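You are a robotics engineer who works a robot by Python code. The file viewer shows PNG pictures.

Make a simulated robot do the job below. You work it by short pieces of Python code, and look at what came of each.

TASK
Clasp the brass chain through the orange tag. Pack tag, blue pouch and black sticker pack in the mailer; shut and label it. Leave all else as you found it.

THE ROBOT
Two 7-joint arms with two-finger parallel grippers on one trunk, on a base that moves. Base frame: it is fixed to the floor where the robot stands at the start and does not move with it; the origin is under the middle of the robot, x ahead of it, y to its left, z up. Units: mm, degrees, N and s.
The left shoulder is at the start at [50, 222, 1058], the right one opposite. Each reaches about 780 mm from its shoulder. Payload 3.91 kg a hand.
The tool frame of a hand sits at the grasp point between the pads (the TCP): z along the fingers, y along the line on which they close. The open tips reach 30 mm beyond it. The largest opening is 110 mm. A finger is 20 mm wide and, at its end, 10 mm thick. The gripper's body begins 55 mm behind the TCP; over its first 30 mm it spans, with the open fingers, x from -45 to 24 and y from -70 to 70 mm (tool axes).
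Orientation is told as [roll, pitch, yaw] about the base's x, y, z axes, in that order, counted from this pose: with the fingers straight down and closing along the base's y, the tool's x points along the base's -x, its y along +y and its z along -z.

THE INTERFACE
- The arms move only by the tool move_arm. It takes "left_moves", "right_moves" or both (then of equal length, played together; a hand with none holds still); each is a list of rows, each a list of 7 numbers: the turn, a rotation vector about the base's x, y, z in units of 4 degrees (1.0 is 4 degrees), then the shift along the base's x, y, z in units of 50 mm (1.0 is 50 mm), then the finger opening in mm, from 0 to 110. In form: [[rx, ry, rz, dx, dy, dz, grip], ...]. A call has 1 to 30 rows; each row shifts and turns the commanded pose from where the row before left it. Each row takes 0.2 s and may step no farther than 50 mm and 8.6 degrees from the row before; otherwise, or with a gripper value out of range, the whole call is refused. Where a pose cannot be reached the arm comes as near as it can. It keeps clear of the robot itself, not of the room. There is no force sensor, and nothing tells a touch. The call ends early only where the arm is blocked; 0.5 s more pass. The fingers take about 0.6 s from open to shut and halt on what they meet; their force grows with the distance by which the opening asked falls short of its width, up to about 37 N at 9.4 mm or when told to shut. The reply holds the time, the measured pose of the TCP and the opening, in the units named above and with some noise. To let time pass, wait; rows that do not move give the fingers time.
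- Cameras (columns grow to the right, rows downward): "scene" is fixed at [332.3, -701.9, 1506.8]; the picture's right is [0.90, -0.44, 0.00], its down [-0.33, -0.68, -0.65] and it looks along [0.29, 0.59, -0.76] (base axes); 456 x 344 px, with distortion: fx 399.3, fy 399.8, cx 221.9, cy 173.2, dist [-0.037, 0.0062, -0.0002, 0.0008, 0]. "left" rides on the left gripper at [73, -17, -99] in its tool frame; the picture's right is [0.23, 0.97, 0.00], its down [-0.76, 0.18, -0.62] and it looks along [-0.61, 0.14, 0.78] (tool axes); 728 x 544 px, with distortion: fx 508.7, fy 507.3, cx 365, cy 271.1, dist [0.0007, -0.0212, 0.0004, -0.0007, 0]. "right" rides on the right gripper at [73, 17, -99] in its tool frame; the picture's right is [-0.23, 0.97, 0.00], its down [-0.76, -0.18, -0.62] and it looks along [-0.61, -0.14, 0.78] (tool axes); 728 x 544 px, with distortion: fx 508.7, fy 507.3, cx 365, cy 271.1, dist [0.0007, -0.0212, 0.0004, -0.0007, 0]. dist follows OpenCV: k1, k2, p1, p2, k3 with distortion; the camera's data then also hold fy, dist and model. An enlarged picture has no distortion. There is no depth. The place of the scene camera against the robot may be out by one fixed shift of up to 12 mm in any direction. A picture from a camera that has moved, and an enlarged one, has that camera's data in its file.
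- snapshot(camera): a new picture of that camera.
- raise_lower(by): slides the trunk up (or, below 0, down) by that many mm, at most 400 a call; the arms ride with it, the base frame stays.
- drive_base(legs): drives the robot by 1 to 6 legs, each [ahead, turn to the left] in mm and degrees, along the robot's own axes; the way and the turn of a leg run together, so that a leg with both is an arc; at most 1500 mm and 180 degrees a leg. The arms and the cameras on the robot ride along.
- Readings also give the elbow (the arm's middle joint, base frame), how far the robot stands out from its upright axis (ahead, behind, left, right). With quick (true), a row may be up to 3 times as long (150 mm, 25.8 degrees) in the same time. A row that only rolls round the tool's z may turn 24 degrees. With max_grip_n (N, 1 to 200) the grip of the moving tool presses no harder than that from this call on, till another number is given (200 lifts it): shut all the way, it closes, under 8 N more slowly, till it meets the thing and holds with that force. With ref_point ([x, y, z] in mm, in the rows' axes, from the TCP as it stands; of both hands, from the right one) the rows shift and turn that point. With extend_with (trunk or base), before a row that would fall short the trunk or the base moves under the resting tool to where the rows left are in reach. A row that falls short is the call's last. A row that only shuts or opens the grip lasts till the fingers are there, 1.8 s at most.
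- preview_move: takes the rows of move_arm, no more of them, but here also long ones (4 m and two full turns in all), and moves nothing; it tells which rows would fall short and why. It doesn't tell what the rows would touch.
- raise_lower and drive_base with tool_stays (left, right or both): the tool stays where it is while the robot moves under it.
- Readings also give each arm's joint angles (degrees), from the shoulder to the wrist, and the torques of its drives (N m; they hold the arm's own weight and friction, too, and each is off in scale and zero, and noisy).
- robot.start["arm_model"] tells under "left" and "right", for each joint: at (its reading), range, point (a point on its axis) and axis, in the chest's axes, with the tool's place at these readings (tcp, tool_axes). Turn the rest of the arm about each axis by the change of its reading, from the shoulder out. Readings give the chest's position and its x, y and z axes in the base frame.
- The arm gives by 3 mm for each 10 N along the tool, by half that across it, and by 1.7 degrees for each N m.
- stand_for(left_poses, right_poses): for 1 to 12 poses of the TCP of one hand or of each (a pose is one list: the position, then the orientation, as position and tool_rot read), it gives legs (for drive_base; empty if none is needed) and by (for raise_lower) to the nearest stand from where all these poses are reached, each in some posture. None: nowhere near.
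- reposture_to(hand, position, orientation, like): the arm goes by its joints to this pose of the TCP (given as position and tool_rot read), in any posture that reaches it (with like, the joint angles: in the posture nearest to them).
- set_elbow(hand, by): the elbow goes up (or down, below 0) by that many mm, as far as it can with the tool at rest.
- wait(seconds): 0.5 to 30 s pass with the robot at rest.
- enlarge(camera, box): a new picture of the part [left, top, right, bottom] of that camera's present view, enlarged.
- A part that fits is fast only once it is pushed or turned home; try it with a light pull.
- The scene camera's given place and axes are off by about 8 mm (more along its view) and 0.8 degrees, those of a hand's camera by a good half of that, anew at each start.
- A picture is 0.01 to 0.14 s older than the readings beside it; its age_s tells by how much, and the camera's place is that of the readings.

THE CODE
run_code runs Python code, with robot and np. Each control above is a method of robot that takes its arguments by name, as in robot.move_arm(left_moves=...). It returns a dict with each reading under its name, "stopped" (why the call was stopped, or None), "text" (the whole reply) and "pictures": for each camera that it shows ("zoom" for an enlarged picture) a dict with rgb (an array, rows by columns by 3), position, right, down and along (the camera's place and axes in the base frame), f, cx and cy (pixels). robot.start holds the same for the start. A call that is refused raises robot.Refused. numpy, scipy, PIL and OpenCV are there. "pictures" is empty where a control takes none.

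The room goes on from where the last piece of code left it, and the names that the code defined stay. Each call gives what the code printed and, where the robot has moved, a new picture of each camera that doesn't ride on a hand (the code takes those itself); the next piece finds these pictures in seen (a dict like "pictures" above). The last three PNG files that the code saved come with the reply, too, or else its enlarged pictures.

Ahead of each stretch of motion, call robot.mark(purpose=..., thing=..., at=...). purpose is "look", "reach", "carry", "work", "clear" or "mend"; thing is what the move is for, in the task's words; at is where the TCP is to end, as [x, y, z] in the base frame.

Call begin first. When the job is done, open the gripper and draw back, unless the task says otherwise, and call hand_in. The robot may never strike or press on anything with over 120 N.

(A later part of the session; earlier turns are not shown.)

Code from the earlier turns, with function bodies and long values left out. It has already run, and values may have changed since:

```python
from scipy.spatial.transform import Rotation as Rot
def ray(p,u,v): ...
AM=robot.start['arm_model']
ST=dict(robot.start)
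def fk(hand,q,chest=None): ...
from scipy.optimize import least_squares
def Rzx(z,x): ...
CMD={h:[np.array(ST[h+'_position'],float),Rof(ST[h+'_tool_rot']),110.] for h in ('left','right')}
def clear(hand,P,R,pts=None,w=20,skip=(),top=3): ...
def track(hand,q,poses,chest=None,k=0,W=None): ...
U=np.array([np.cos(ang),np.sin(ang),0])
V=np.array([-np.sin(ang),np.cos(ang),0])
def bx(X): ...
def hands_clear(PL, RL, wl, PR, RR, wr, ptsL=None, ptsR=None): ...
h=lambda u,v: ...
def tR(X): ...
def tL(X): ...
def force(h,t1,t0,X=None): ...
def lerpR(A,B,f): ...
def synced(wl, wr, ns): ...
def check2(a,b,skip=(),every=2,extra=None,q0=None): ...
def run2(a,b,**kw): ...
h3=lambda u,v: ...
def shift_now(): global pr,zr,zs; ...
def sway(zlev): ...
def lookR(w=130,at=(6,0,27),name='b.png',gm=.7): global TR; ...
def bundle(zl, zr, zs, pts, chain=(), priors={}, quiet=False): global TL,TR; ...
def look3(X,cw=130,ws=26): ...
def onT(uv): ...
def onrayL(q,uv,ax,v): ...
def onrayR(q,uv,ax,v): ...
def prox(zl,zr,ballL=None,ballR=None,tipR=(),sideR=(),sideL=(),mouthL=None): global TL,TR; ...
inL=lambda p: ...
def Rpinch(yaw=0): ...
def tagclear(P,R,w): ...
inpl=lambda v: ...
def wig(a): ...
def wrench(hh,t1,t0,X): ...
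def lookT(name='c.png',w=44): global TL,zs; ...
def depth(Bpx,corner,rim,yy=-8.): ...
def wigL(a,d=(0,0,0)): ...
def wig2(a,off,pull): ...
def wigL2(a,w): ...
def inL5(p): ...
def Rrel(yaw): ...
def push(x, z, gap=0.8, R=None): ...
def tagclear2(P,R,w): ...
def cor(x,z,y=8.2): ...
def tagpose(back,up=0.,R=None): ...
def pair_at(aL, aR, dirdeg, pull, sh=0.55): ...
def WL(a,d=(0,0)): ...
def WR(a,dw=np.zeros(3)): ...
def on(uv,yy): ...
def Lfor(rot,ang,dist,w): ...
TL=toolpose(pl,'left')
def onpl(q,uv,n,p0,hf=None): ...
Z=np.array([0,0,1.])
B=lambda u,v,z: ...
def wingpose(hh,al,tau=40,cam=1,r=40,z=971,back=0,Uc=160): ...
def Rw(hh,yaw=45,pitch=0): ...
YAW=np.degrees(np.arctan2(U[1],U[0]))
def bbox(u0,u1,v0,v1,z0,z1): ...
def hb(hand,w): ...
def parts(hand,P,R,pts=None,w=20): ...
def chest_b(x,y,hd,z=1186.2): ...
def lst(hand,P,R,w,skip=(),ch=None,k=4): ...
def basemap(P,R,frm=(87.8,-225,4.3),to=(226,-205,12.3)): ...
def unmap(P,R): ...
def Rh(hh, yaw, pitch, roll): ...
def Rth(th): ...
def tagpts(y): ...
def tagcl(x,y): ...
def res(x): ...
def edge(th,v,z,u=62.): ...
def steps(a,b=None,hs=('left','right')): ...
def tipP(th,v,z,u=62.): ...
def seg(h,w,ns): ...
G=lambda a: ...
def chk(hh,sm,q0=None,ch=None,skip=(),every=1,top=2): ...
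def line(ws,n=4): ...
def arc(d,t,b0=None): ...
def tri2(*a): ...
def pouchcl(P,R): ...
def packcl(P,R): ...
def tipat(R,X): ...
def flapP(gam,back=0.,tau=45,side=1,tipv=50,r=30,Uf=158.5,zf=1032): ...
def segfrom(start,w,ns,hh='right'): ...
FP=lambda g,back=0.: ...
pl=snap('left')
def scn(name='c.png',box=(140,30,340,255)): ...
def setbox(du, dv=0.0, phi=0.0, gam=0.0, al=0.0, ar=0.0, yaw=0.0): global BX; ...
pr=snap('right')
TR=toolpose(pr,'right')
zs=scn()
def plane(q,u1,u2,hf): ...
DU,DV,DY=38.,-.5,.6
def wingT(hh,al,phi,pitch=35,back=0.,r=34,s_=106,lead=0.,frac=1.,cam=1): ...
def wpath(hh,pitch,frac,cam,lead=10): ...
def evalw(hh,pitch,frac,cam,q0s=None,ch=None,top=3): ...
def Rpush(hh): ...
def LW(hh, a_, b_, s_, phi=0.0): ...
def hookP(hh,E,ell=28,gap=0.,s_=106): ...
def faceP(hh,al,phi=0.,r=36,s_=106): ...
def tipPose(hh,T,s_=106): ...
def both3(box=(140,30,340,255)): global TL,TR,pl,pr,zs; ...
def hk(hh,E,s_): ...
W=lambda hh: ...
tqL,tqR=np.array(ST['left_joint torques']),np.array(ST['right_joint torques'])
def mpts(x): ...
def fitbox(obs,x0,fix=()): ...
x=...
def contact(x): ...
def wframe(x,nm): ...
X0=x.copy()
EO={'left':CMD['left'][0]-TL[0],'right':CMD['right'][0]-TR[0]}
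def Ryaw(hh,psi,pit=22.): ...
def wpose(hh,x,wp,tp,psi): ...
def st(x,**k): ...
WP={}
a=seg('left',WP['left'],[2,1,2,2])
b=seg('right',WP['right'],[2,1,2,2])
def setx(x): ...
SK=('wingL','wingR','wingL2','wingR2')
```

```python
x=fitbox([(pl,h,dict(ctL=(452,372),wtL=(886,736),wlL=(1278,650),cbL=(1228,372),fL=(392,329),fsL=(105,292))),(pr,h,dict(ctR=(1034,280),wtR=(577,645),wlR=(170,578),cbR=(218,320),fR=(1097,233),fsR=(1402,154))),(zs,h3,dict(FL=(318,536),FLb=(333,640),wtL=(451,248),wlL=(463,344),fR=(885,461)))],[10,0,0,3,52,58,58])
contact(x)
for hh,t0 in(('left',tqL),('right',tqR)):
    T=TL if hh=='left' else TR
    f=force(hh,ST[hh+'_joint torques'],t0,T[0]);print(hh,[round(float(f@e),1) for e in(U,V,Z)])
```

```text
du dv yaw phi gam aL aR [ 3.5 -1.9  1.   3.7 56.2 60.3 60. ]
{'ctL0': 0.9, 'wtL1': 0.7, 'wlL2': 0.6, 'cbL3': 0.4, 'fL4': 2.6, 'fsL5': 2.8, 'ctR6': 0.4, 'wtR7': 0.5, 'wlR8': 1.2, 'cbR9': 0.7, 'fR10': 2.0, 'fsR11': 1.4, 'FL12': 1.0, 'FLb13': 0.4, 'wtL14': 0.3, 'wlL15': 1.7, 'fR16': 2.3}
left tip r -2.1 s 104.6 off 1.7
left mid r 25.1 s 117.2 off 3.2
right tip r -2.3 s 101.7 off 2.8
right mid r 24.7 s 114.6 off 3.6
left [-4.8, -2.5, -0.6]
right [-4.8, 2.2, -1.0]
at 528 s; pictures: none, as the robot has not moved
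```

```python
X0=x.copy();X0[4]=54;EO={'left':CMD['left'][0]-TL[0],'right':CMD['right'][0]-TR[0]};print(EO)
def lidv(x,hh,a_,b_,s_=0.):
    setx(x);s=1 if hh=='left' else -1;return BX['RL']@np.array([-b_,s*a_,s_])
def Rwing(hh,x,alh,pit):
    # fingers in the plane of a wing folded by alh, camera underneath
    setx(x);s=1 if hh=='left' else -1;RH=BX['RL']@Rot.from_euler('z',s*alh,degrees=True).as_matrix();p=np.radians(pit)
    return Rzx(RH@[0,-s*np.cos(p),-np.sin(p)],-(RH@[0,-s*np.sin(p),np.cos(p)]))
def pinchP(hh,x,al,pit,r=36,s_=102):
    R=Rwing(hh,x,al,pit);C,F=wframe(st(x,al=al),hh[0].upper());return C+F@np.array([r,s_,0.])-R[:,2]*30,R
def startP(hh,x,al0=6,alh=63,pit=25,w=80,gap=5,ell=28,s_=102,back=0):
    R=Rwing(hh,x,alh,pit);C,F=wframe(st(x,al=al0),hh[0].upper());E=C+F@np.array([64,0,0.]);C2,F2=wframe(st(x,al=alh),hh[0].upper())
    tip=E-F2[:,0]*(ell-back)+F2[:,1]*s_+F2[:,2]*(1.5+gap-w/2)+F2[:,1]*back*np.tan(np.radians(pit))
    return tip-R[:,2]*30,R
XA=st(X0,phi=1.5,al=6)
for hh in('left','right'):
    P,R,_=CMD[hh];o=lambda a_,b_:P+lidv(X0,hh,a_,b_)
    Pp_,Rp_=startP(hh,XA,back=45);Ps,Rs=startP(hh,XA)
    w=[(o(17,-14),R,0.),(o(30,-32),R,0.),(o(42,-28),R,0.),(o(76,38),lerpR(R,Rp_,.1),0.),(Pp_+lidv(X0,hh,8,8),Rp_,80.),(Ps,Rs,80.)]
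    s_=seg(hh,w,[2,2,1,3,11,3]);steps(s_,None,(hh,));setx(XA);q=chk(hh,s_,every=2,top=2)
    W=[(pinchP(hh,XA,63,25),(63,1.5))]+[(pinchP(hh,XA,a_,25),(a_,1.5)) for a_ in(78,94)]+[(pinchP(hh,st(XA,phi=f_),94,25+.25*f_),(94,f_)) for f_ in(15,30,44)]
    for (p_,(al,f_)),q_ in zip(W,track(hh,q,[w_[0] for w_ in W])):
        setx(st(XA,al=al,phi=f_));print('   ',hh,al,f_,bx(p_[0]).round(),q_.round(),clear(hh,*p_,fk(hh,q_)[2],3,SK,3))
print(hands_clear(*pinchP('left',XA,94,25),3,*pinchP('right',XA,94,25),3)[0])
```

```text
{'left': array([ 0.2, -0.9, -2.1]), 'right': array([-1.7,  0.6,  0.6])}
left 22 rows, max turn 7.6 max step 25.9
0 [140. 264. 989.] [ 33.  47. -43. 112.  31. -36. 117.] [ 234.  216. 1016.] [(-1, 'finB', 'wingL'), (-1, 'finB', 'wingL2')] 
2 [155. 280. 990.] [ 35.  49. -44. 108.  37. -33. 113.] [ 237.  223. 1027.] [(-1, 'finA', 'wingL'), (-1, 'finB', 'wingL')] 
4 [161. 298. 990.] [ 37.  51. -45. 106.  41. -30. 111.] [ 234.  232. 1038.] [(-1, 'finA', 'wingL'), (-1, 'finB', 'wingL')] 
6 [122. 322. 988.] [ 30.  60. -43. 114.  38. -28. 112.] [ 195.  257. 1056.] [(3, 'tipB', 'wingL'), (7, 'tipA', 'wingL')] 
8 [ 95. 331. 988.] [ 26.  66. -43. 120.  33. -26. 109.] [ 175.  270. 1074.] [(26, 'tipB', 'wingL'), (33, 'tipA', 'wingL')] 
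10 [ 93. 324. 992.] [ 30.  66. -47. 122.  29. -29.  99.] [ 181.  271. 1080.] [(22, 'tipB', 'wingL'), (33, 'tipA', 'wingL')] 
12 [ 91. 317. 997.] [ 34.  66. -51. 123.  25. -32.  89.] [ 188.  271. 1085.] [(28, 'tipB', 'wingL'), (33, 'tipA', 'wingL')] 
14 [  88.  310. 1001.] [ 38.  66. -55. 125.  22. -35.  78.] [ 194.  271. 1088.] [(31, 'tipA', 'wingL'), (37, 'tipB', 'wingL')] 
16 [  86.  303. 1005.] [ 42.  66. -58. 126.  19. -37.  67.] [ 201.  270. 1092.] [(28, 'tipA', 'wingL'), (43, 'finA', 'wingL')] 
18 [  93.  292. 1005.] [ 45.  63. -62. 125.  16. -40.  57.] [ 215.  265. 1089.] [(16, 'tipA', 'wingL'), (31, 'finA', 'wingL')] 
20 [126. 274. 992.] [ 47.  56. -64. 117.  16. -39.  55.] [ 244.  245. 1071.] [(6, 'tipA', 'wingL'), (7, 'finA', 'wingL')] 
21 [134. 269. 989.] [ 48.  54. -64. 115.  17. -39.  54.] [ 251.  240. 1068.] [(6, 'finA', 'wingL'), (8, 'tipA', 'wingL')] 
    left 63 1.5 [ 98. 264. 988.] [ 44.  56. -63. 123.  12. -43.  58.] [(30, 'tipB', 'lid'), (31, 'tipA', 'lid'), (42, 'back', 'flap')]
    left 78 1.5 [ 93. 248. 988.] [ 40.  45. -61. 125.  -2. -67.  66.] [(30, 'tipA', 'lid'), (30, 'tipB', 'lid'), (37, 'back', 'flap')]
    left 94 1.5 [ 92. 231. 988.] [ 40.  31. -63. 121. -13. -88.  71.] [(29, 'tipB', 'lid'), (30, 'tipA', 'lid'), (33, 'back', 'flap')]
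    left 94 15 [ 68. 230. 971.] [ 34.  33. -69. 122. -30. -85.  79.] [(27, 'back', 'flap'), (29, 'tipB', 'lid'), (30, 'tipA', 'lid')]
    left 94 30 [ 46. 230. 947.] [ 29.  34. -75. 118. -51. -82.  90.] [(22, 'back', 'flap'), (28, 'tipB', 'lid'), (29, 'tipA', 'lid')]
    left 94 44 [ 32. 230. 919.] [ 25.  32. -80. 108. -69. -82. 102.] [(2, 'cam', 'table'), (17, 'back', 'flap'), (22, 'body', 'front')]
right 22 rows, max turn 7.6 max step 25.9
0 [144. -16. 989.] [ 33.  42. -40. 108.  39. -37. 105.] [ 311. -620. 1001.] [(-1, 'finB', 'wingR'), (-1, 'finB', 'wingR2')] 
2 [160. -32. 990.] [ 36.  43. -41. 104.  45. -35. 101.] [ 317. -625. 1012.] [(-1, 'finA', 'wingR'), (-1, 'finB', 'wingR')] 
4 [166. -50. 990.] [ 37.  45. -42. 102.  50. -32.  97.] [ 317. -634. 1021.] [(0, 'finA', 'wingR'), (0, 'finB', 'wingR')] 
6 [128. -75. 988.] [ 31.  54. -41. 110.  49. -29.  96.] [ 284. -669. 1038.] [(4, 'tipA', 'wingR'), (7, 'tipB', 'wingR')] 
8 [102. -85. 988.] [ 28.  60. -41. 115.  46. -27.  92.] [ 266. -689. 1055.] [(27, 'tipA', 'wingR'), (35, 'tipB', 'wingR')] 
10 [ 99. -78. 992.] [ 31.  61. -44. 117.  41. -29.  83.] [ 271. -690. 1062.] [(23, 'tipA', 'wingR'), (34, 'tipB', 'wingR')] 
12 [ 97. -71. 997.] [ 35.  61. -48. 119.  37. -31.  74.] [ 277. -690. 1067.] [(28, 'tipA', 'wingR'), (33, 'tipB', 'wingR')] 
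14 [  95.  -63. 1001.] [ 38.  62. -52. 120.  32. -33.  65.] [ 283. -690. 1073.] [(32, 'tipB', 'wingR'), (37, 'tipA', 'wingR')] 
16 [  92.  -56. 1005.] [ 41.  62. -56. 122.  28. -34.  55.] [ 289. -689. 1078.] [(29, 'tipB', 'wingR'), (43, 'finB', 'wingR')] 
18 [  99.  -46. 1005.] [ 45.  60. -59. 121.  25. -36.  46.] [ 301. -682. 1077.] [(16, 'tipB', 'wingR'), (31, 'finB', 'wingR')] 
20 [131. -26. 992.] [ 47.  52. -61. 113.  24. -36.  44.] [ 326. -655. 1060.] [(6, 'tipB', 'wingR'), (7, 'finB', 'wingR')] 
21 [139. -21. 989.] [ 48.  50. -61. 111.  24. -36.  43.] [ 332. -649. 1057.] [(6, 'finB', 'wingR'), (8, 'tipB', 'wingR')] 
    right 63 1.5 [103. -17. 988.] [ 43.  53. -59. 119.  19. -39.  48.] [(30, 'tipA', 'lid'), (31, 'tipB', 'lid'), (42, 'back', 'flap')]
    right 78 1.5 [ 98.  -2. 988.] [ 37.  42. -56. 122.   2. -61.  58.] [(30, 'tipA', 'lid'), (30, 'tipB', 'lid'), (37, 'back', 'flap')]
    right 94 1.5 [ 96.  16. 988.] [ 37.  28. -58. 119. -12. -82.  64.] [(29, 'tipA', 'lid'), (30, 'tipB', 'lid'), (33, 'back', 'flap')]
    right 94 15 [ 72.  15. 971.] [ 30.  31. -63. 121. -30. -77.  73.] [(27, 'back', 'flap'), (29, 'tipA', 'lid'), (30, 'tipB', 'lid')]
    right 94 30 [ 50.  15. 947.] [ 23.  32. -68. 117. -52. -71.  87.] [(22, 'back', 'flap'), (28, 'tipA', 'lid'), (29, 'tipB', 'lid')]
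    right 94 44 [ 36.  14. 919.] [ 19.  31. -71. 107. -72. -71. 102.] [(2, 'cam', 'table'), (17, 'back', 'flap'), (22, 'body', 'front')]
(63.4, 'lbody', 'rbody')
at 528 s; pictures: none, as the robot has not moved
```

```python
S_={}
for hh in('left','right'):
    P,R,_=CMD[hh];o=lambda a_,b_:P+lidv(X0,hh,a_,b_)
    Pp_,Rp_=startP(hh,XA,back=48)
    w=[(o(17,-14),R,0.),(o(31,-31),R,0.),(o(47,-27),R,0.),(o(82,40),lerpR(R,Rp_,.1),0.),(Pp_+lidv(X0,hh,6,6),Rp_,80.)]
    S_[hh]=seg(hh,w,[2,2,1,3,10]);steps(S_[hh],None,(hh,));setx(XA)
    qs=track(hh,np.array(ST[hh+'_joint angles']),S_[hh]);print([clear(hh,x_[0],x_[1],fk(hh,q)[2],x_[2],(),1)[0][0] for x_,q in zip(S_[hh],qs)],min(clear(hh,x_[0],x_[1],fk(hh,q)[2],x_[2],SK+('lid',),1)[0] for x_,q in zip(S_[hh],qs)))
robot.mark(purpose='mend',thing='mailer',at=[float(v) for v in S_['left'][-1][0]])
run2(S_['left'],S_['right']);both3()
```

```text
left 18 rows, max turn 8.4 max step 26.7
[-1, -1, -1, -1, 0, 0, 7, 28, 30, 25, 25, 27, 31, 34, 32, 29, 27, 25] (25, 'body', 'flap')
right 18 rows, max turn 8.5 max step 26.7
[-1, -1, -1, -1, -1, -1, 8, 29, 31, 26, 26, 28, 32, 34, 32, 29, 27, 25] (25, 'body', 'flap')
t 532.3
left p [ 558.2   -7.5 1009.8] err [-0.6  0.9 -0.2] rerr [ 0.2 -0.3 -0. ] w 80.2 q [44.1, 65.4, -61.0, 127.8, 15.9, -39.9, 58.0] elb [207.1, 270.5, 1094.3]
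right p [ 601.9 -352.2 1008.6] err [ 1.3  0.1 -1.4] rerr [-0.1  0.1 -0.4] w 80.0 q [43.9, 61.5, -58.5, 122.8, 24.3, -36.2, 47.3] elb [290.9, -687.3, 1082.9]
L [  83.6  295.9 1011.4] [  83.7  296.3 1010. ] R [  91.2  -51.6 1007.9] [  89.9  -50.1 1010. ]
at 532 s; pictures: scene, a.png, b.png, c.png
```

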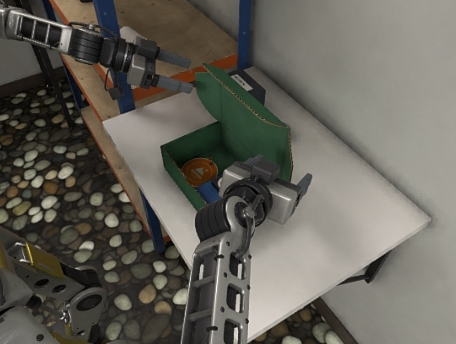

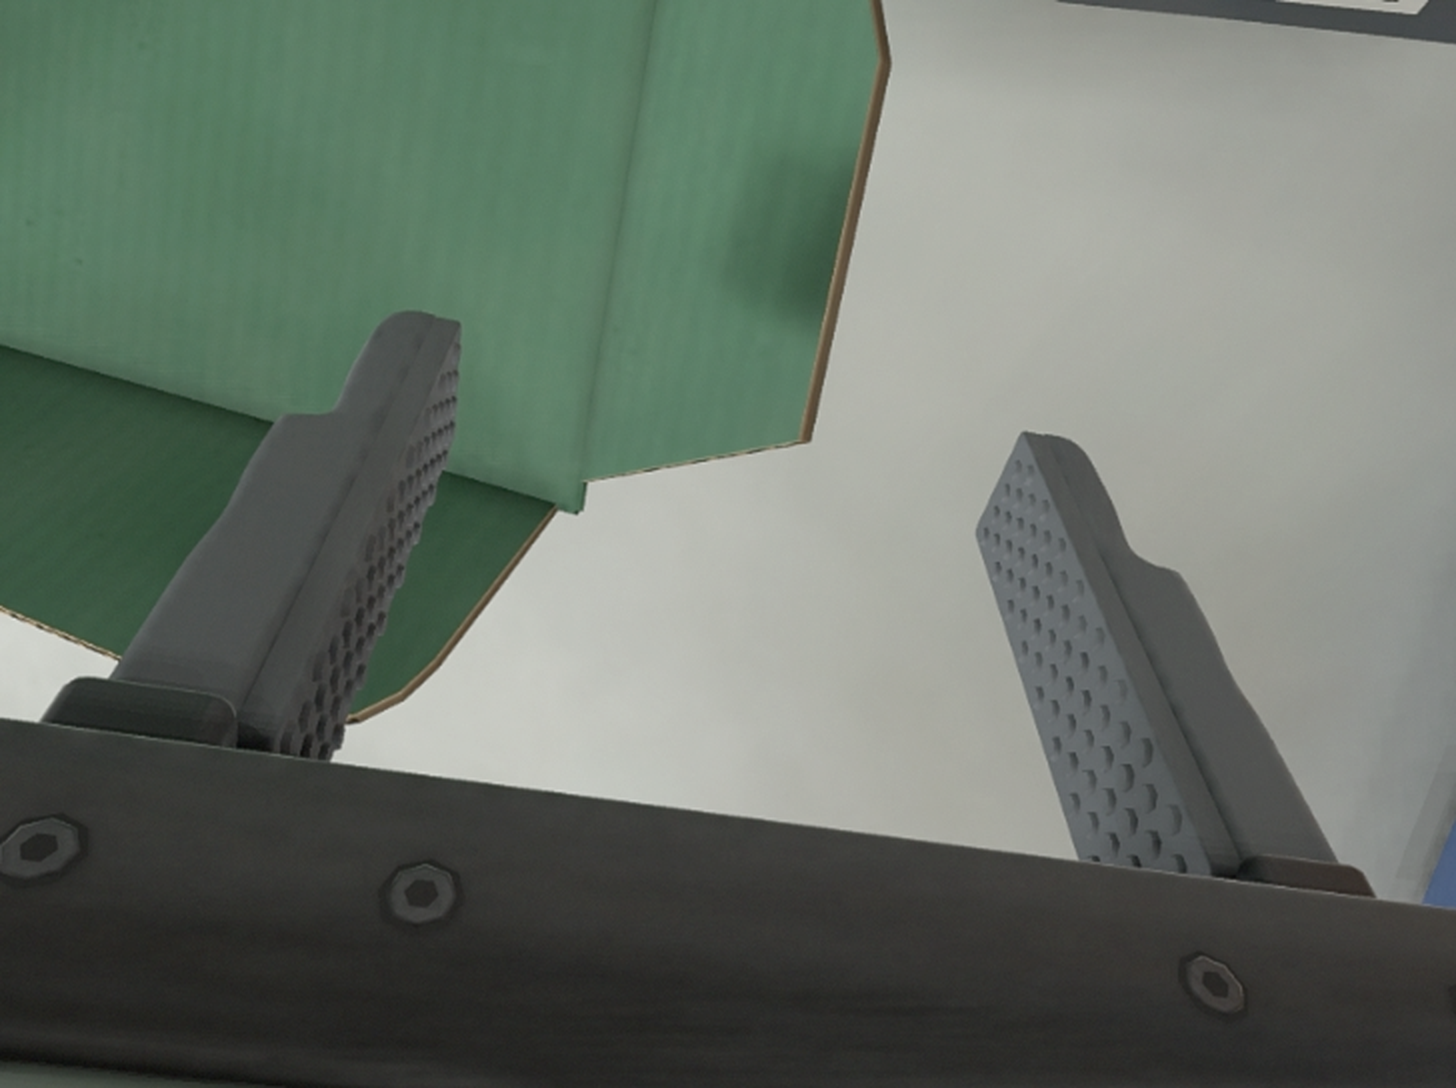

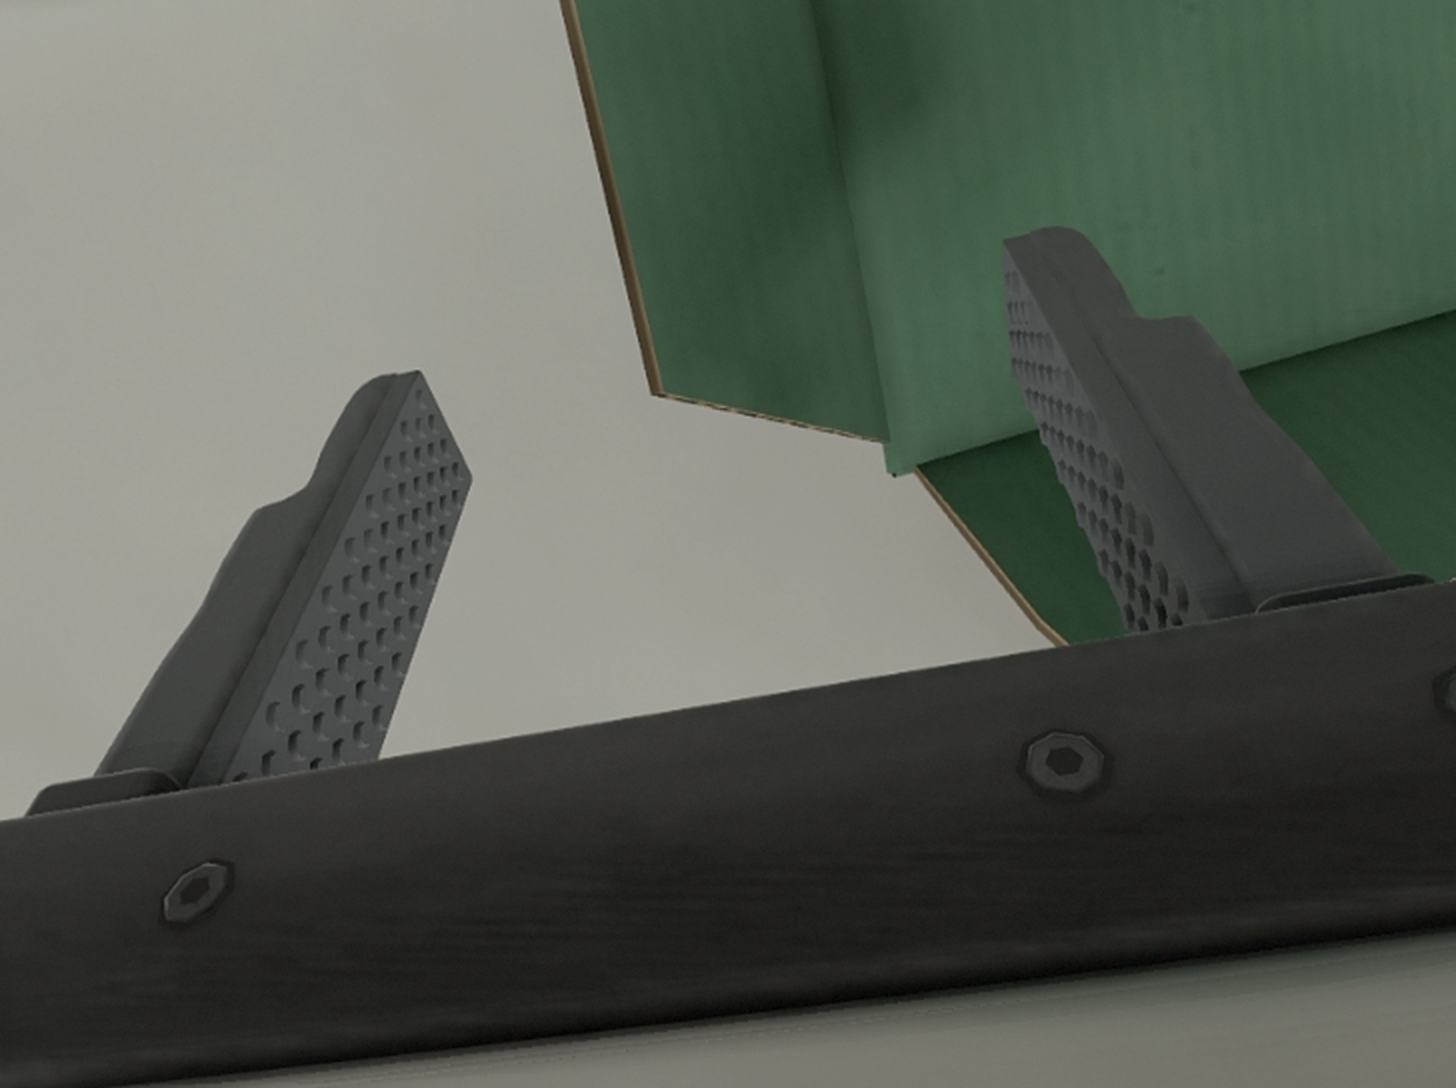

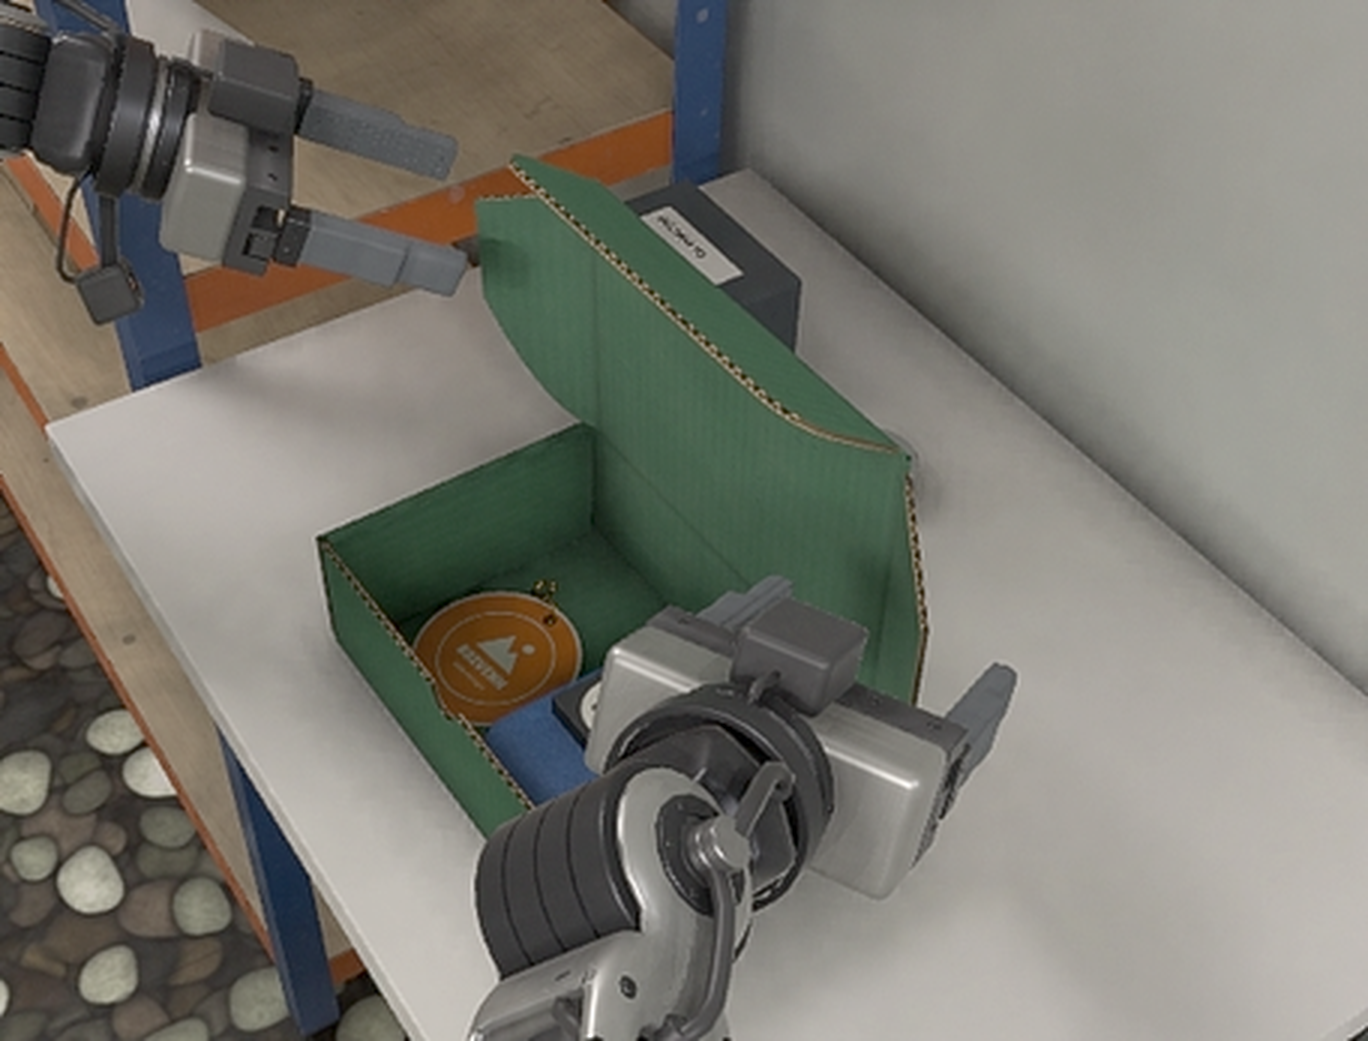

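```python
x=fitbox([(pl,h,dict(ctL=(585,481),wtL=(806,441),wlL=(884,64),fL=(556,507))),(pr,h,dict(ctR=(887,442),wtR=(657,394),fR=(916,469))),(zs,h3,dict(FL=(318,537),FLb=(333,640),wtL=(476,201),wlL=(484,292),fR=(903,454),wtR=(925,632),cbL=(596,425)))],[3,-2,1,1,54,30,30])
print({hh:(CMD[hh][0]-T[0]).round(1) for hh,T in(('left',TL),('right',TR))})
m=mpts(x);print('L edge in tool',[tL(m[k]).round(1) for k in('wtL','wlL')],'R',[tR(m[k]).round(1) for k in('wtR','wlR')])
```

```text
du dv yaw phi gam aL aR [ 5.3 -2.7  1.6  1.5 54.  30.3 30.2]
{'ctL0': 1.3, 'wtL1': 0.6, 'wlL2': 1.0, 'fL3': 2.7, 'ctR4': 1.7, 'wtR5': 0.8, 'fR6': 0.9, 'FL7': 1.3, 'FLb8': 0.8, 'wtL9': 1.0, 'wlL10': 1.0, 'fR11': 1.2, 'wtR12': 1.0, 'cbL13': 2.9}
{'left': array([ 0.1,  0.4, -1.4]), 'right': array([-1.5,  1.4,  2. ])}
L edge in tool [array([-2.8, 12.1, 37.3]), array([48. , 11.9, 61. ])] R [array([ -7.2, -10.5,  38.6]), array([ 43.5, -10.4,  62.4])]
at 532 s; pictures: none, as the robot has not moved
```

```python
import inspect
print(x)
both3()
```

```text
[ 5.3 -2.7  1.6  1.5 54.  30.3 30.2]
L [  83.6  295.9 1011.4] [  83.7  296.3 1010. ] R [  91.2  -51.6 1007.9] [  89.9  -50.1 1010. ]
at 532 s; pictures: a.png, b.png, c.png
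```

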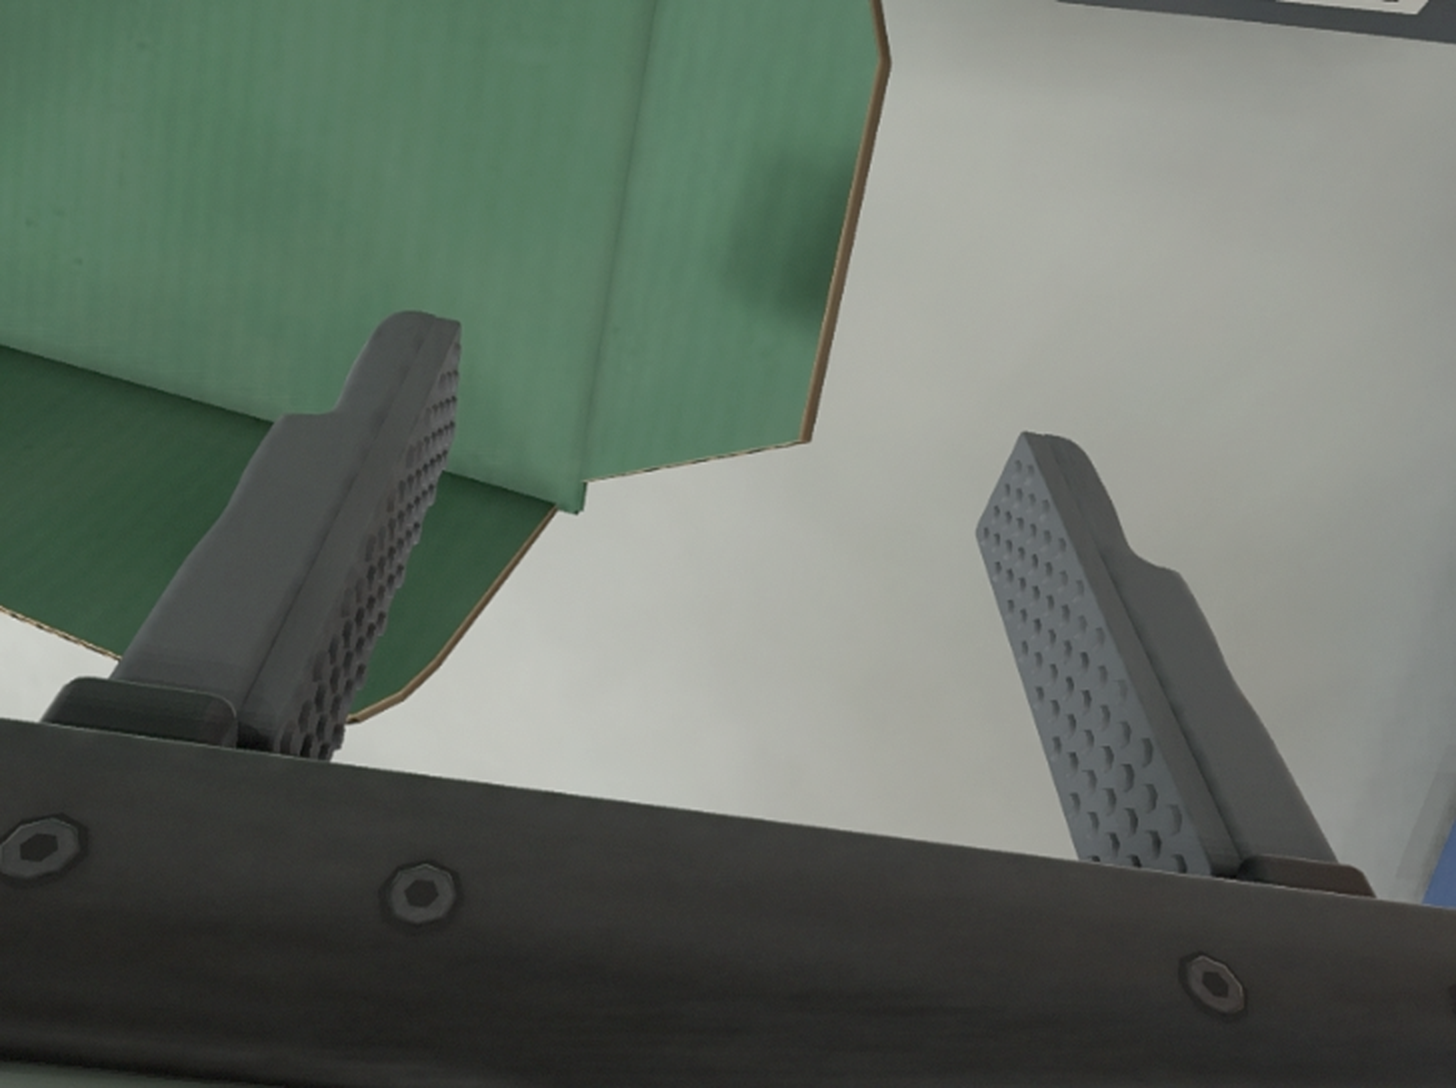

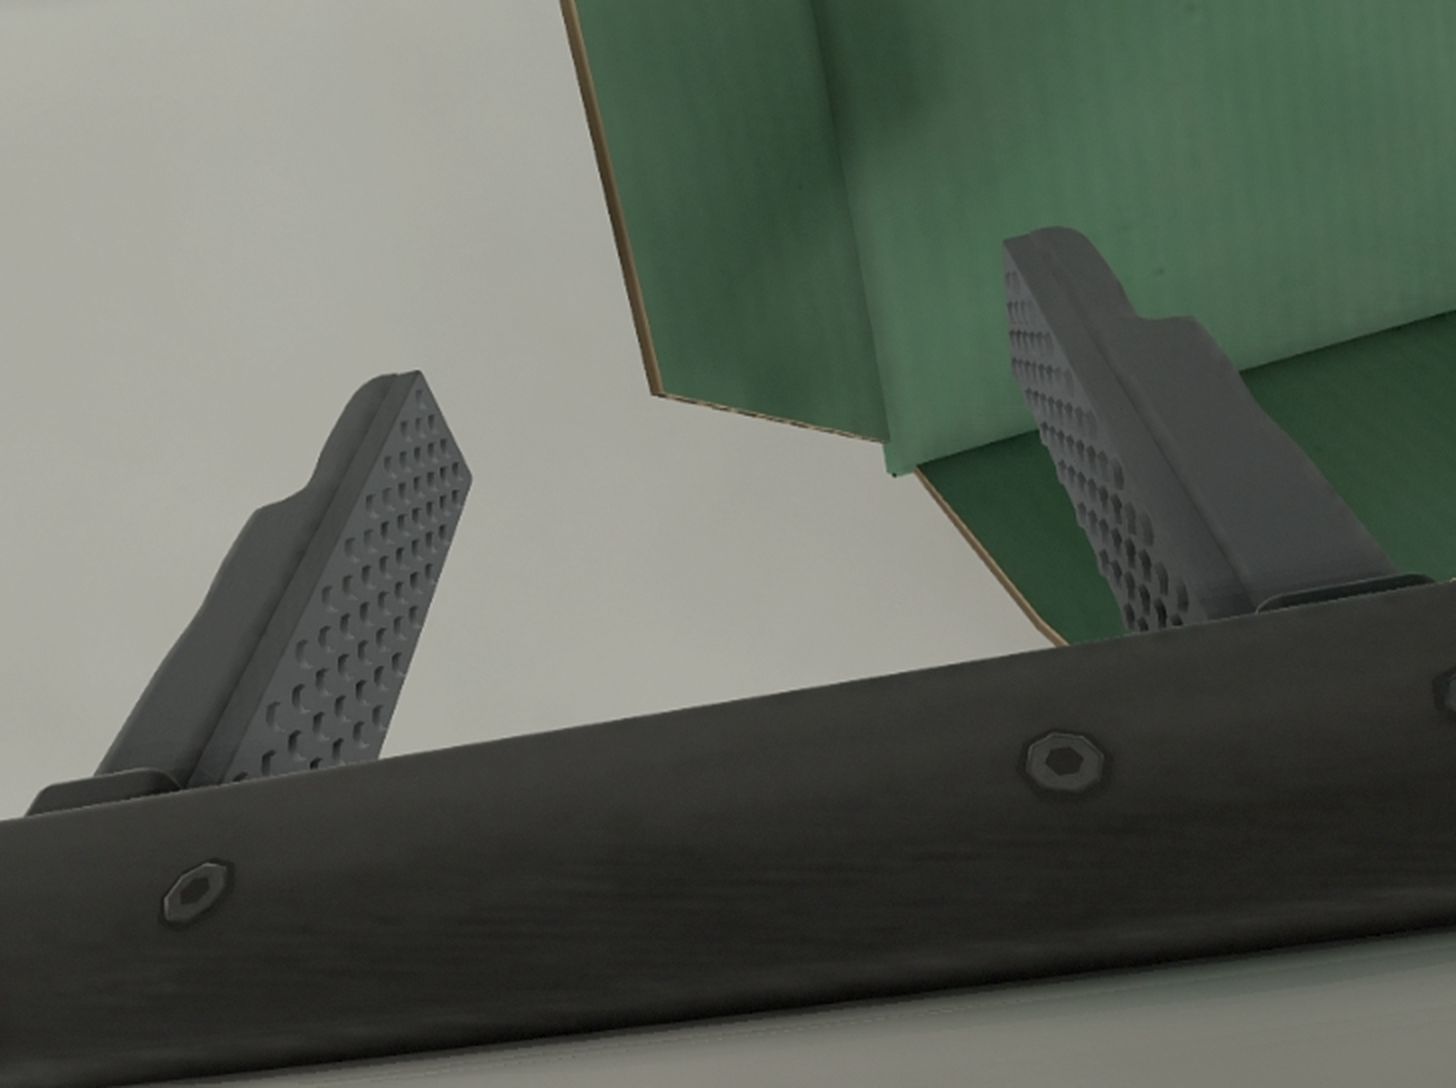

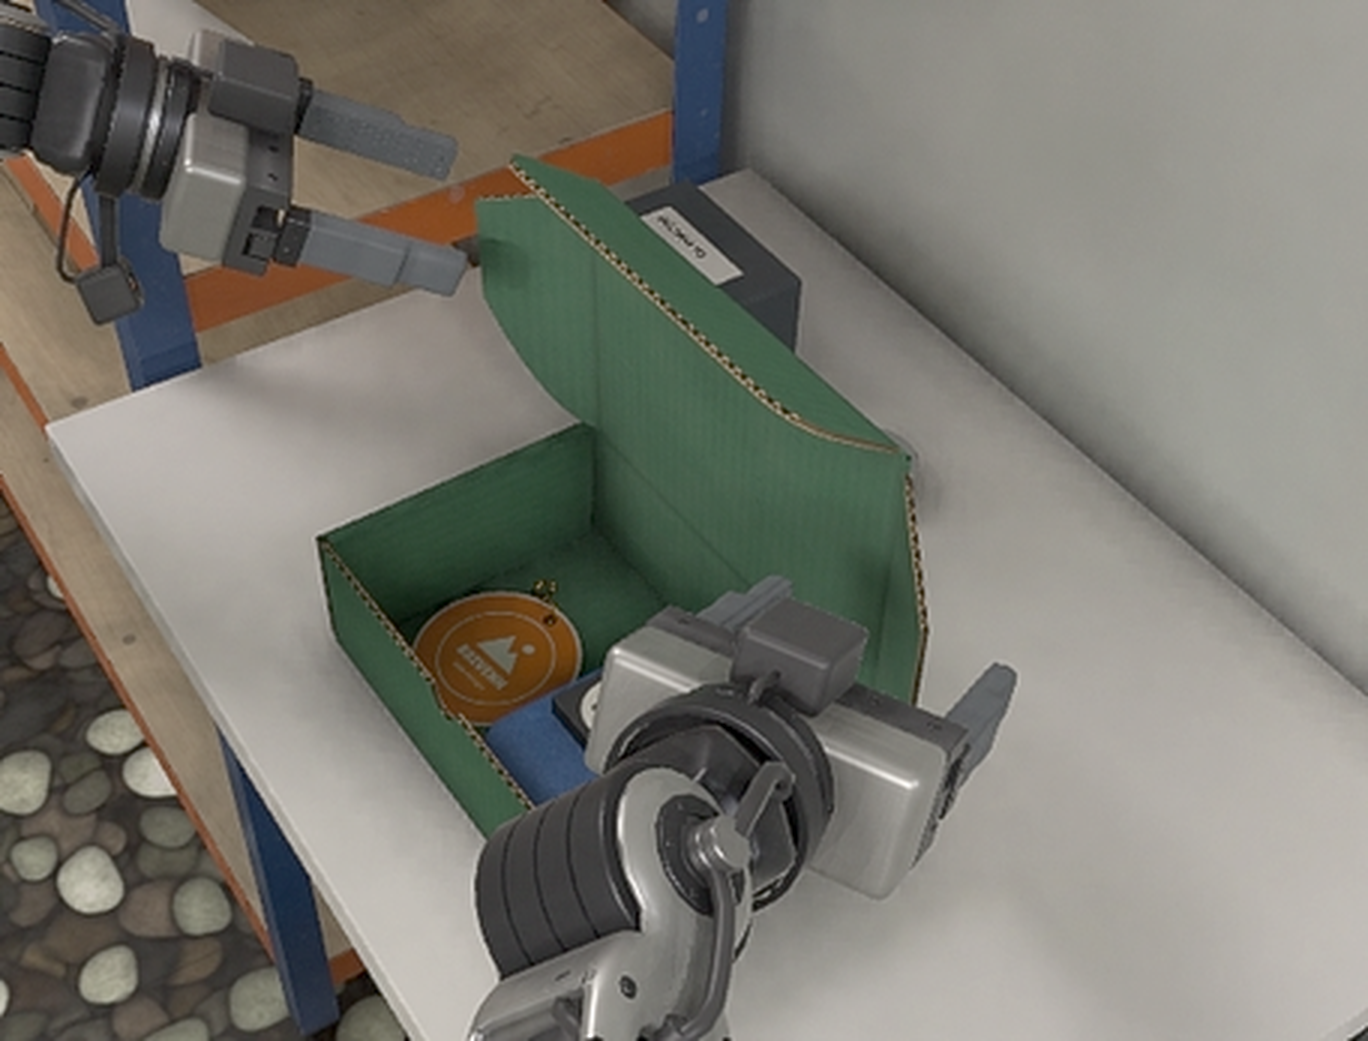

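```python
def seqs(pit,r=34,s_=102,fmax=45,dp=0):
    out=[]
    out.append((x,)+tuple(startP(hh,x,30,63,pit,40,4,28,s_)+(40,) for hh in('left','right')))
    for a in (63,80,94):
        out.append((st(x,al=a),)+tuple(pinchP(hh,x,a,pit,r,s_)+(3,) for hh in('left','right')))
    for f in (15,30,38,fmax):
        y=st(x,phi=f,al=94)
        out.append((y,)+tuple(pinchP(hh,y,94,pit+dp*f/fmax,r,s_)+(3,) for hh in('left','right')))
    return out
def ev(S,skip=SK):
    ql=np.array(ST['left_joint angles']);qr=np.array(ST['right_joint angles']);pa=CMD['left'];pb=CMD['right']
    for y,a,b in S:
        ql=track('left',ql,segfrom(pa,[a],[6]))[-1];qr=track('right',qr,segfrom(pb,[b],[6]))[-1];pa,pb=a,b
        setx(y);f1,f2=fk('left',ql),fk('right',qr)
        print('phi',round(y[3]),'al',round(y[5]),ql.round(),qr.round(),clear('left',a[0],a[1],f1[2],a[2],skip,2),clear('right',b[0],b[1],f2[2],b[2],skip,1),'miss',round(np.linalg.norm(f1[0]-a[0]),1),round(np.linalg.norm(f2[0]-b[0]),1))
    setx(x);return ql,qr
for pit in (25,35,44):
    print('pit',pit);ev(seqs(pit))
print(AM['left']['range'])
```

```text
pit 25
phi 2 al 30 [ 45.  57. -63. 119.  14. -40.  56.] [ 46.  54. -61. 114.  24. -35.  44.] [(20, 'tipB', 'lid'), (35, 'finB', 'lid')] [(20, 'tipA', 'lid')] miss 0.0 0.0
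phi 2 al 63 [ 43.  56. -62. 123.  11. -44.  58.] [ 44.  53. -60. 118.  20. -38.  47.] [(28, 'tipB', 'lid'), (29, 'tipA', 'lid')] [(28, 'tipA', 'lid')] miss 0.0 0.0
phi 2 al 80 [ 40.  43. -61. 125.  -3. -70.  67.] [ 38.  40. -57. 122.   0. -63.  59.] [(28, 'tipA', 'lid'), (28, 'tipB', 'lid')] [(28, 'tipA', 'lid')] miss 0.0 0.0
phi 2 al 94 [ 40.  31. -63. 121. -13. -88.  71.] [ 38.  29. -58. 119. -12. -81.  64.] [(27, 'tipB', 'lid'), (28, 'tipA', 'lid')] [(27, 'tipA', 'lid')] miss 0.0 0.0
phi 15 al 94 [ 34.  33. -71. 120. -36. -84.  81.] [ 29.  32. -64. 119. -35. -74.  76.] [(27, 'tipB', 'lid'), (28, 'tipA', 'lid')] [(27, 'tipA', 'lid')] miss 0.0 0.0
phi 30 al 94 [ 29.  33. -78. 112. -61. -82.  96.] [ 23.  32. -69. 112. -63. -70.  95.] [(25, 'cam', 'front'), (27, 'tipB', 'lid')] [(25, 'cam', 'front')] miss 0.0 0.0
phi 38 al 94 [ 27.  31. -81. 105. -72. -84. 104.] [ 21.  31. -72. 104. -77. -71. 106.] [(-1, 'cam', 'table'), (18, 'cam', 'front')] [(-1, 'cam', 'table')] miss 0.0 0.0
phi 45 al 94 [ 26.  29. -83.  97. -81. -87. 112.] [ 21.  29. -75.  96. -87. -75. 115.] [(-12, 'cam', 'table'), (5, 'body', 'front')] [(-12, 'cam', 'table')] miss 0.0 0.0
pit 35
phi 2 al 30 [ 55.  56. -66. 118.  32. -49.  47.] [ 55.  52. -65. 113.  39. -45.  36.] [(19, 'tipB', 'lid'), (26, 'back', 'flap')] [(19, 'tipA', 'lid')] miss 0.0 0.0
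phi 2 al 63 [ 53.  55. -66. 122.  29. -52.  50.] [ 54.  52. -65. 117.  35. -48.  40.] [(25, 'back', 'flap'), (27, 'tipA', 'lid')] [(25, 'back', 'flap')] miss 0.0 0.0
phi 2 al 80 [ 51.  43. -66. 123.  14. -76.  66.] [ 50.  42. -63. 120.  17. -70.  59.] [(20, 'back', 'flap'), (27, 'tipA', 'lid')] [(20, 'back', 'flap')] miss 0.0 0.0
phi 2 al 94 [ 52.  32. -67. 120.   6. -93.  74.] [ 51.  31. -65. 118.   7. -87.  69.] [(16, 'back', 'flap'), (26, 'tipB', 'lid')] [(16, 'back', 'flap')] miss 0.0 0.0
phi 15 al 94 [ 46.  35. -76. 123. -17. -91.  83.] [ 43.  35. -72. 122. -16. -82.  78.] [(16, 'back', 'flap'), (26, 'tipB', 'lid')] [(16, 'back', 'flap')] miss 0.0 0.0
phi 30 al 94 [ 39.  35. -85. 119. -43. -89.  94.] [ 35.  36. -79. 118. -44. -78.  91.] [(16, 'back', 'flap'), (26, 'tipB', 'lid')] [(16, 'back', 'flap')] miss 0.0 0.0
phi 38 al 94 [ 37.  34. -89. 113. -55. -90. 101.] [ 32.  35. -83. 112. -58. -78. 100.] [(16, 'back', 'flap'), (25, 'cam', 'table')] [(16, 'back', 'flap')] miss 0.0 0.0
phi 45 al 94 [ 35.  32. -92. 106. -65. -91. 107.] [ 30.  33. -85. 106. -69. -80. 108.] [(-2, 'cam', 'table'), (16, 'back', 'flap')] [(-2, 'cam', 'table')] miss 0.0 0.0
pit 44
phi 2 al 30 [ 61.  53. -68. 115.  45. -58.  41.] [ 62.  49. -67. 110.  50. -55.  31.] [(17, 'tipB', 'lid'), (20, 'back', 'flap')] [(17, 'tipA', 'lid')] miss 0.0 0.0
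phi 2 al 63 [ 61.  52. -68. 119.  42. -61.  45.] [ 61.  49. -67. 114.  47. -57.  36.] [(14, 'back', 'flap'), (26, 'tipA', 'lid')] [(14, 'back', 'flap')] miss 0.0 0.0
phi 2 al 80 [ 60.  43. -69. 120.  28. -79.  64.] [ 60.  41. -67. 117.  31. -75.  58.] [(10, 'back', 'flap'), (24, 'body', 'flap')] [(10, 'back', 'flap')] miss 0.0 0.0
phi 2 al 94 [ 60.  33. -70. 117.  22. -94.  76.] [ 60.  32. -68. 114.  23. -89.  70.] [(7, 'back', 'flap'), (18, 'body', 'flap')] [(7, 'back', 'flap')] miss 0.0 0.0
phi 15 al 94 [ 55.  36. -78. 124.  -0. -93.  85.] [ 53.  36. -75. 122.   1. -86.  79.] [(7, 'back', 'flap'), (18, 'body', 'flap')] [(7, 'back', 'flap')] miss 0.0 0.0
phi 30 al 94 [ 48.  36. -89. 123. -27. -93.  94.] [ 45.  37. -84. 122. -28. -83.  90.] [(7, 'back', 'flap'), (18, 'body', 'flap')] [(7, 'back', 'flap')] miss 0.0 0.0
phi 38 al 94 [ 45.  35. -94. 119. -41. -93. 100.] [ 41.  37. -88. 118. -42. -83.  97.] [(7, 'back', 'flap'), (18, 'body', 'flap')] [(7, 'back', 'flap')] miss 0.0 0.0
phi 45 al 94 [ 43.  34. -97. 113. -51. -94. 105.] [ 39.  36. -91. 113. -54. -83. 104.] [(7, 'back', 'flap'), (18, 'body', 'flap')] [(7, 'back', 'flap')] miss 0.0 0.0
[[-66.0, 170.0], [-23.0, 147.0], [-147.0, 147.0], [2.0, 144.0], [-164.0, 164.0], [-115.0, 115.0], [-172.0, 172.0]]
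at 532 s; pictures: none, as the robot has not moved
```

```python
for pit,r_,s_ in ((40,36,102),(40,36,106),(42,37,102),(42,36,98),(38,36,106),(40,38,104)):
    y=st(x,al=94);a=pinchP('left',y,94,pit,r_,s_);setx(y);c1=clear('left',a[0],a[1],None,3,SK,1)
    o=[]
    for f in (40,45,50):
        y=st(x,al=94,phi=f);a=pinchP('left',y,94,pit,r_,s_);setx(y);o.append(clear('left',a[0],a[1],None,3,SK+('flap','lid'),2))
    print(pit,r_,s_,c1,o)
setx(x)
```

```text
40 36 102 [(13, 'back', 'flap')] [[(28, 'cam', 'table'), (36, 'body', 'front')], [(9, 'cam', 'table'), (26, 'body', 'front')], [(-10, 'cam', 'table'), (16, 'finA', 'front')]]
40 36 106 [(15, 'back', 'flap')] [[(31, 'cam', 'table'), (40, 'body', 'front')], [(12, 'cam', 'table'), (30, 'body', 'front')], [(-7, 'cam', 'table'), (19, 'finA', 'front')]]
42 37 102 [(11, 'back', 'flap')] [[(32, 'cam', 'table'), (39, 'body', 'front')], [(13, 'cam', 'table'), (29, 'body', 'front')], [(-7, 'cam', 'table'), (17, 'finA', 'front')]]
42 36 98 [(8, 'back', 'flap')] [[(29, 'cam', 'table'), (35, 'body', 'front')], [(10, 'cam', 'table'), (25, 'body', 'front')], [(-8, 'cam', 'table'), (15, 'finA', 'front')]]
38 36 106 [(17, 'back', 'flap')] [[(27, 'cam', 'table'), (37, 'body', 'front')], [(7, 'cam', 'table'), (27, 'body', 'front')], [(-11, 'cam', 'table'), (17, 'finA', 'front')]]
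40 38 104 [(15, 'back', 'flap')] [[(28, 'cam', 'table'), (38, 'body', 'front')], [(9, 'cam', 'table'), (28, 'body', 'front')], [(-10, 'cam', 'table'), (16, 'finA', 'front')]]
at 532 s; pictures: none, as the robot has not moved
```

```python
OFF={'left':CMD['left'][0]-TL[0],'right':CMD['right'][0]-TR[0]}
PIT=42
def wo(hh,p,g): return (p[0]+OFF[hh],p[1],g)
a1=wo('left',startP('left',x,30.3,63,PIT,40,4,28,102),40);b1=wo('right',startP('right',x,30.2,63,PIT,40,4,28,102),40)
a,b=synced([a1],[b1],[5]);steps(a,b);setx(x)
m=mpts(x)
for (P,R,g),(P2,R2,g2) in zip(a,b): print(((m['wtL']-P+OFF['left'])@R).round(1),((m['wtR']-P2+OFF['right'])@R2).round(1),g)
check2(a,b,SK,2)
robot.mark(purpose='reach',thing='mailer lid wings',at=[float(v) for v in a1[0]])
run2(a,b,max_grip_n=14);both3()
```

```text
left 5 rows, max turn 4.2 max step 11.0
right 5 rows, max turn 4.2 max step 11.4
[-3.7 12.3 31.2] [ -7.5 -11.2  32.1] 74.5
[-4.1 12.9 20. ] [ -6.9 -12.2  20.5] 64.5
[-2.9 13.5  9.1] [ -4.6 -13.2   9.2] 54.5
[-0.1 14.2 -1.6] [ -0.6 -14.1  -1.6] 44.5
[ 1.6 14.5 -6.2] [  1.6 -14.5  -6.2] 40.0
0 [ 47.  64. -62. 126.  21. -42.  55.] [ 47.  60. -60. 122.  29. -39.  45.] (51, 'tipB', 'flap') (52, 'tipA', 'flap') (224.9, 'lfing', 'rfing') miss 0.0 
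2 [ 55.  58. -66. 121.  34. -50.  47.] [ 56.  55. -64. 116.  41. -47.  37.] (32, 'tipB', 'lid') (33, 'tipA', 'lid') (210.2, 'lbody', 'rbody') miss 0.0 
4 [ 60.  54. -67. 116.  42. -56.  42.] [ 61.  50. -66. 111.  48. -53.  33.] (18, 'tipB', 'lid') (18, 'tipA', 'lid') (187.4, 'lbody', 'rbody') miss 0.0 
t 533.8
left p [596.3 -24.4 995.1] err [-0.5  0.3  0.4] rerr [ 0.   0.4 -0. ] w 59.0 q [59.3, 53.7, -66.8, 115.9, 42.4, -56.0, 41.5] elb [273.4, 240.5, 1097.1]
right p [ 636.  -325.6  996.8] err [ 1.2 -0.9 -1.4] rerr [-0.3  0.4 -0. ] w 58.9 q [60.2, 49.6, -65.7, 110.6, 48.0, -54.1, 32.2] elb [360.4, -642.6, 1089.3]
L [118.8 274.7 995.6] [119.8 276.2 994.7] R [127.6 -26.2 997.7] [126.8 -26.1 998.2]
at 535 s; pictures: scene, a.png, b.png, c.png
```

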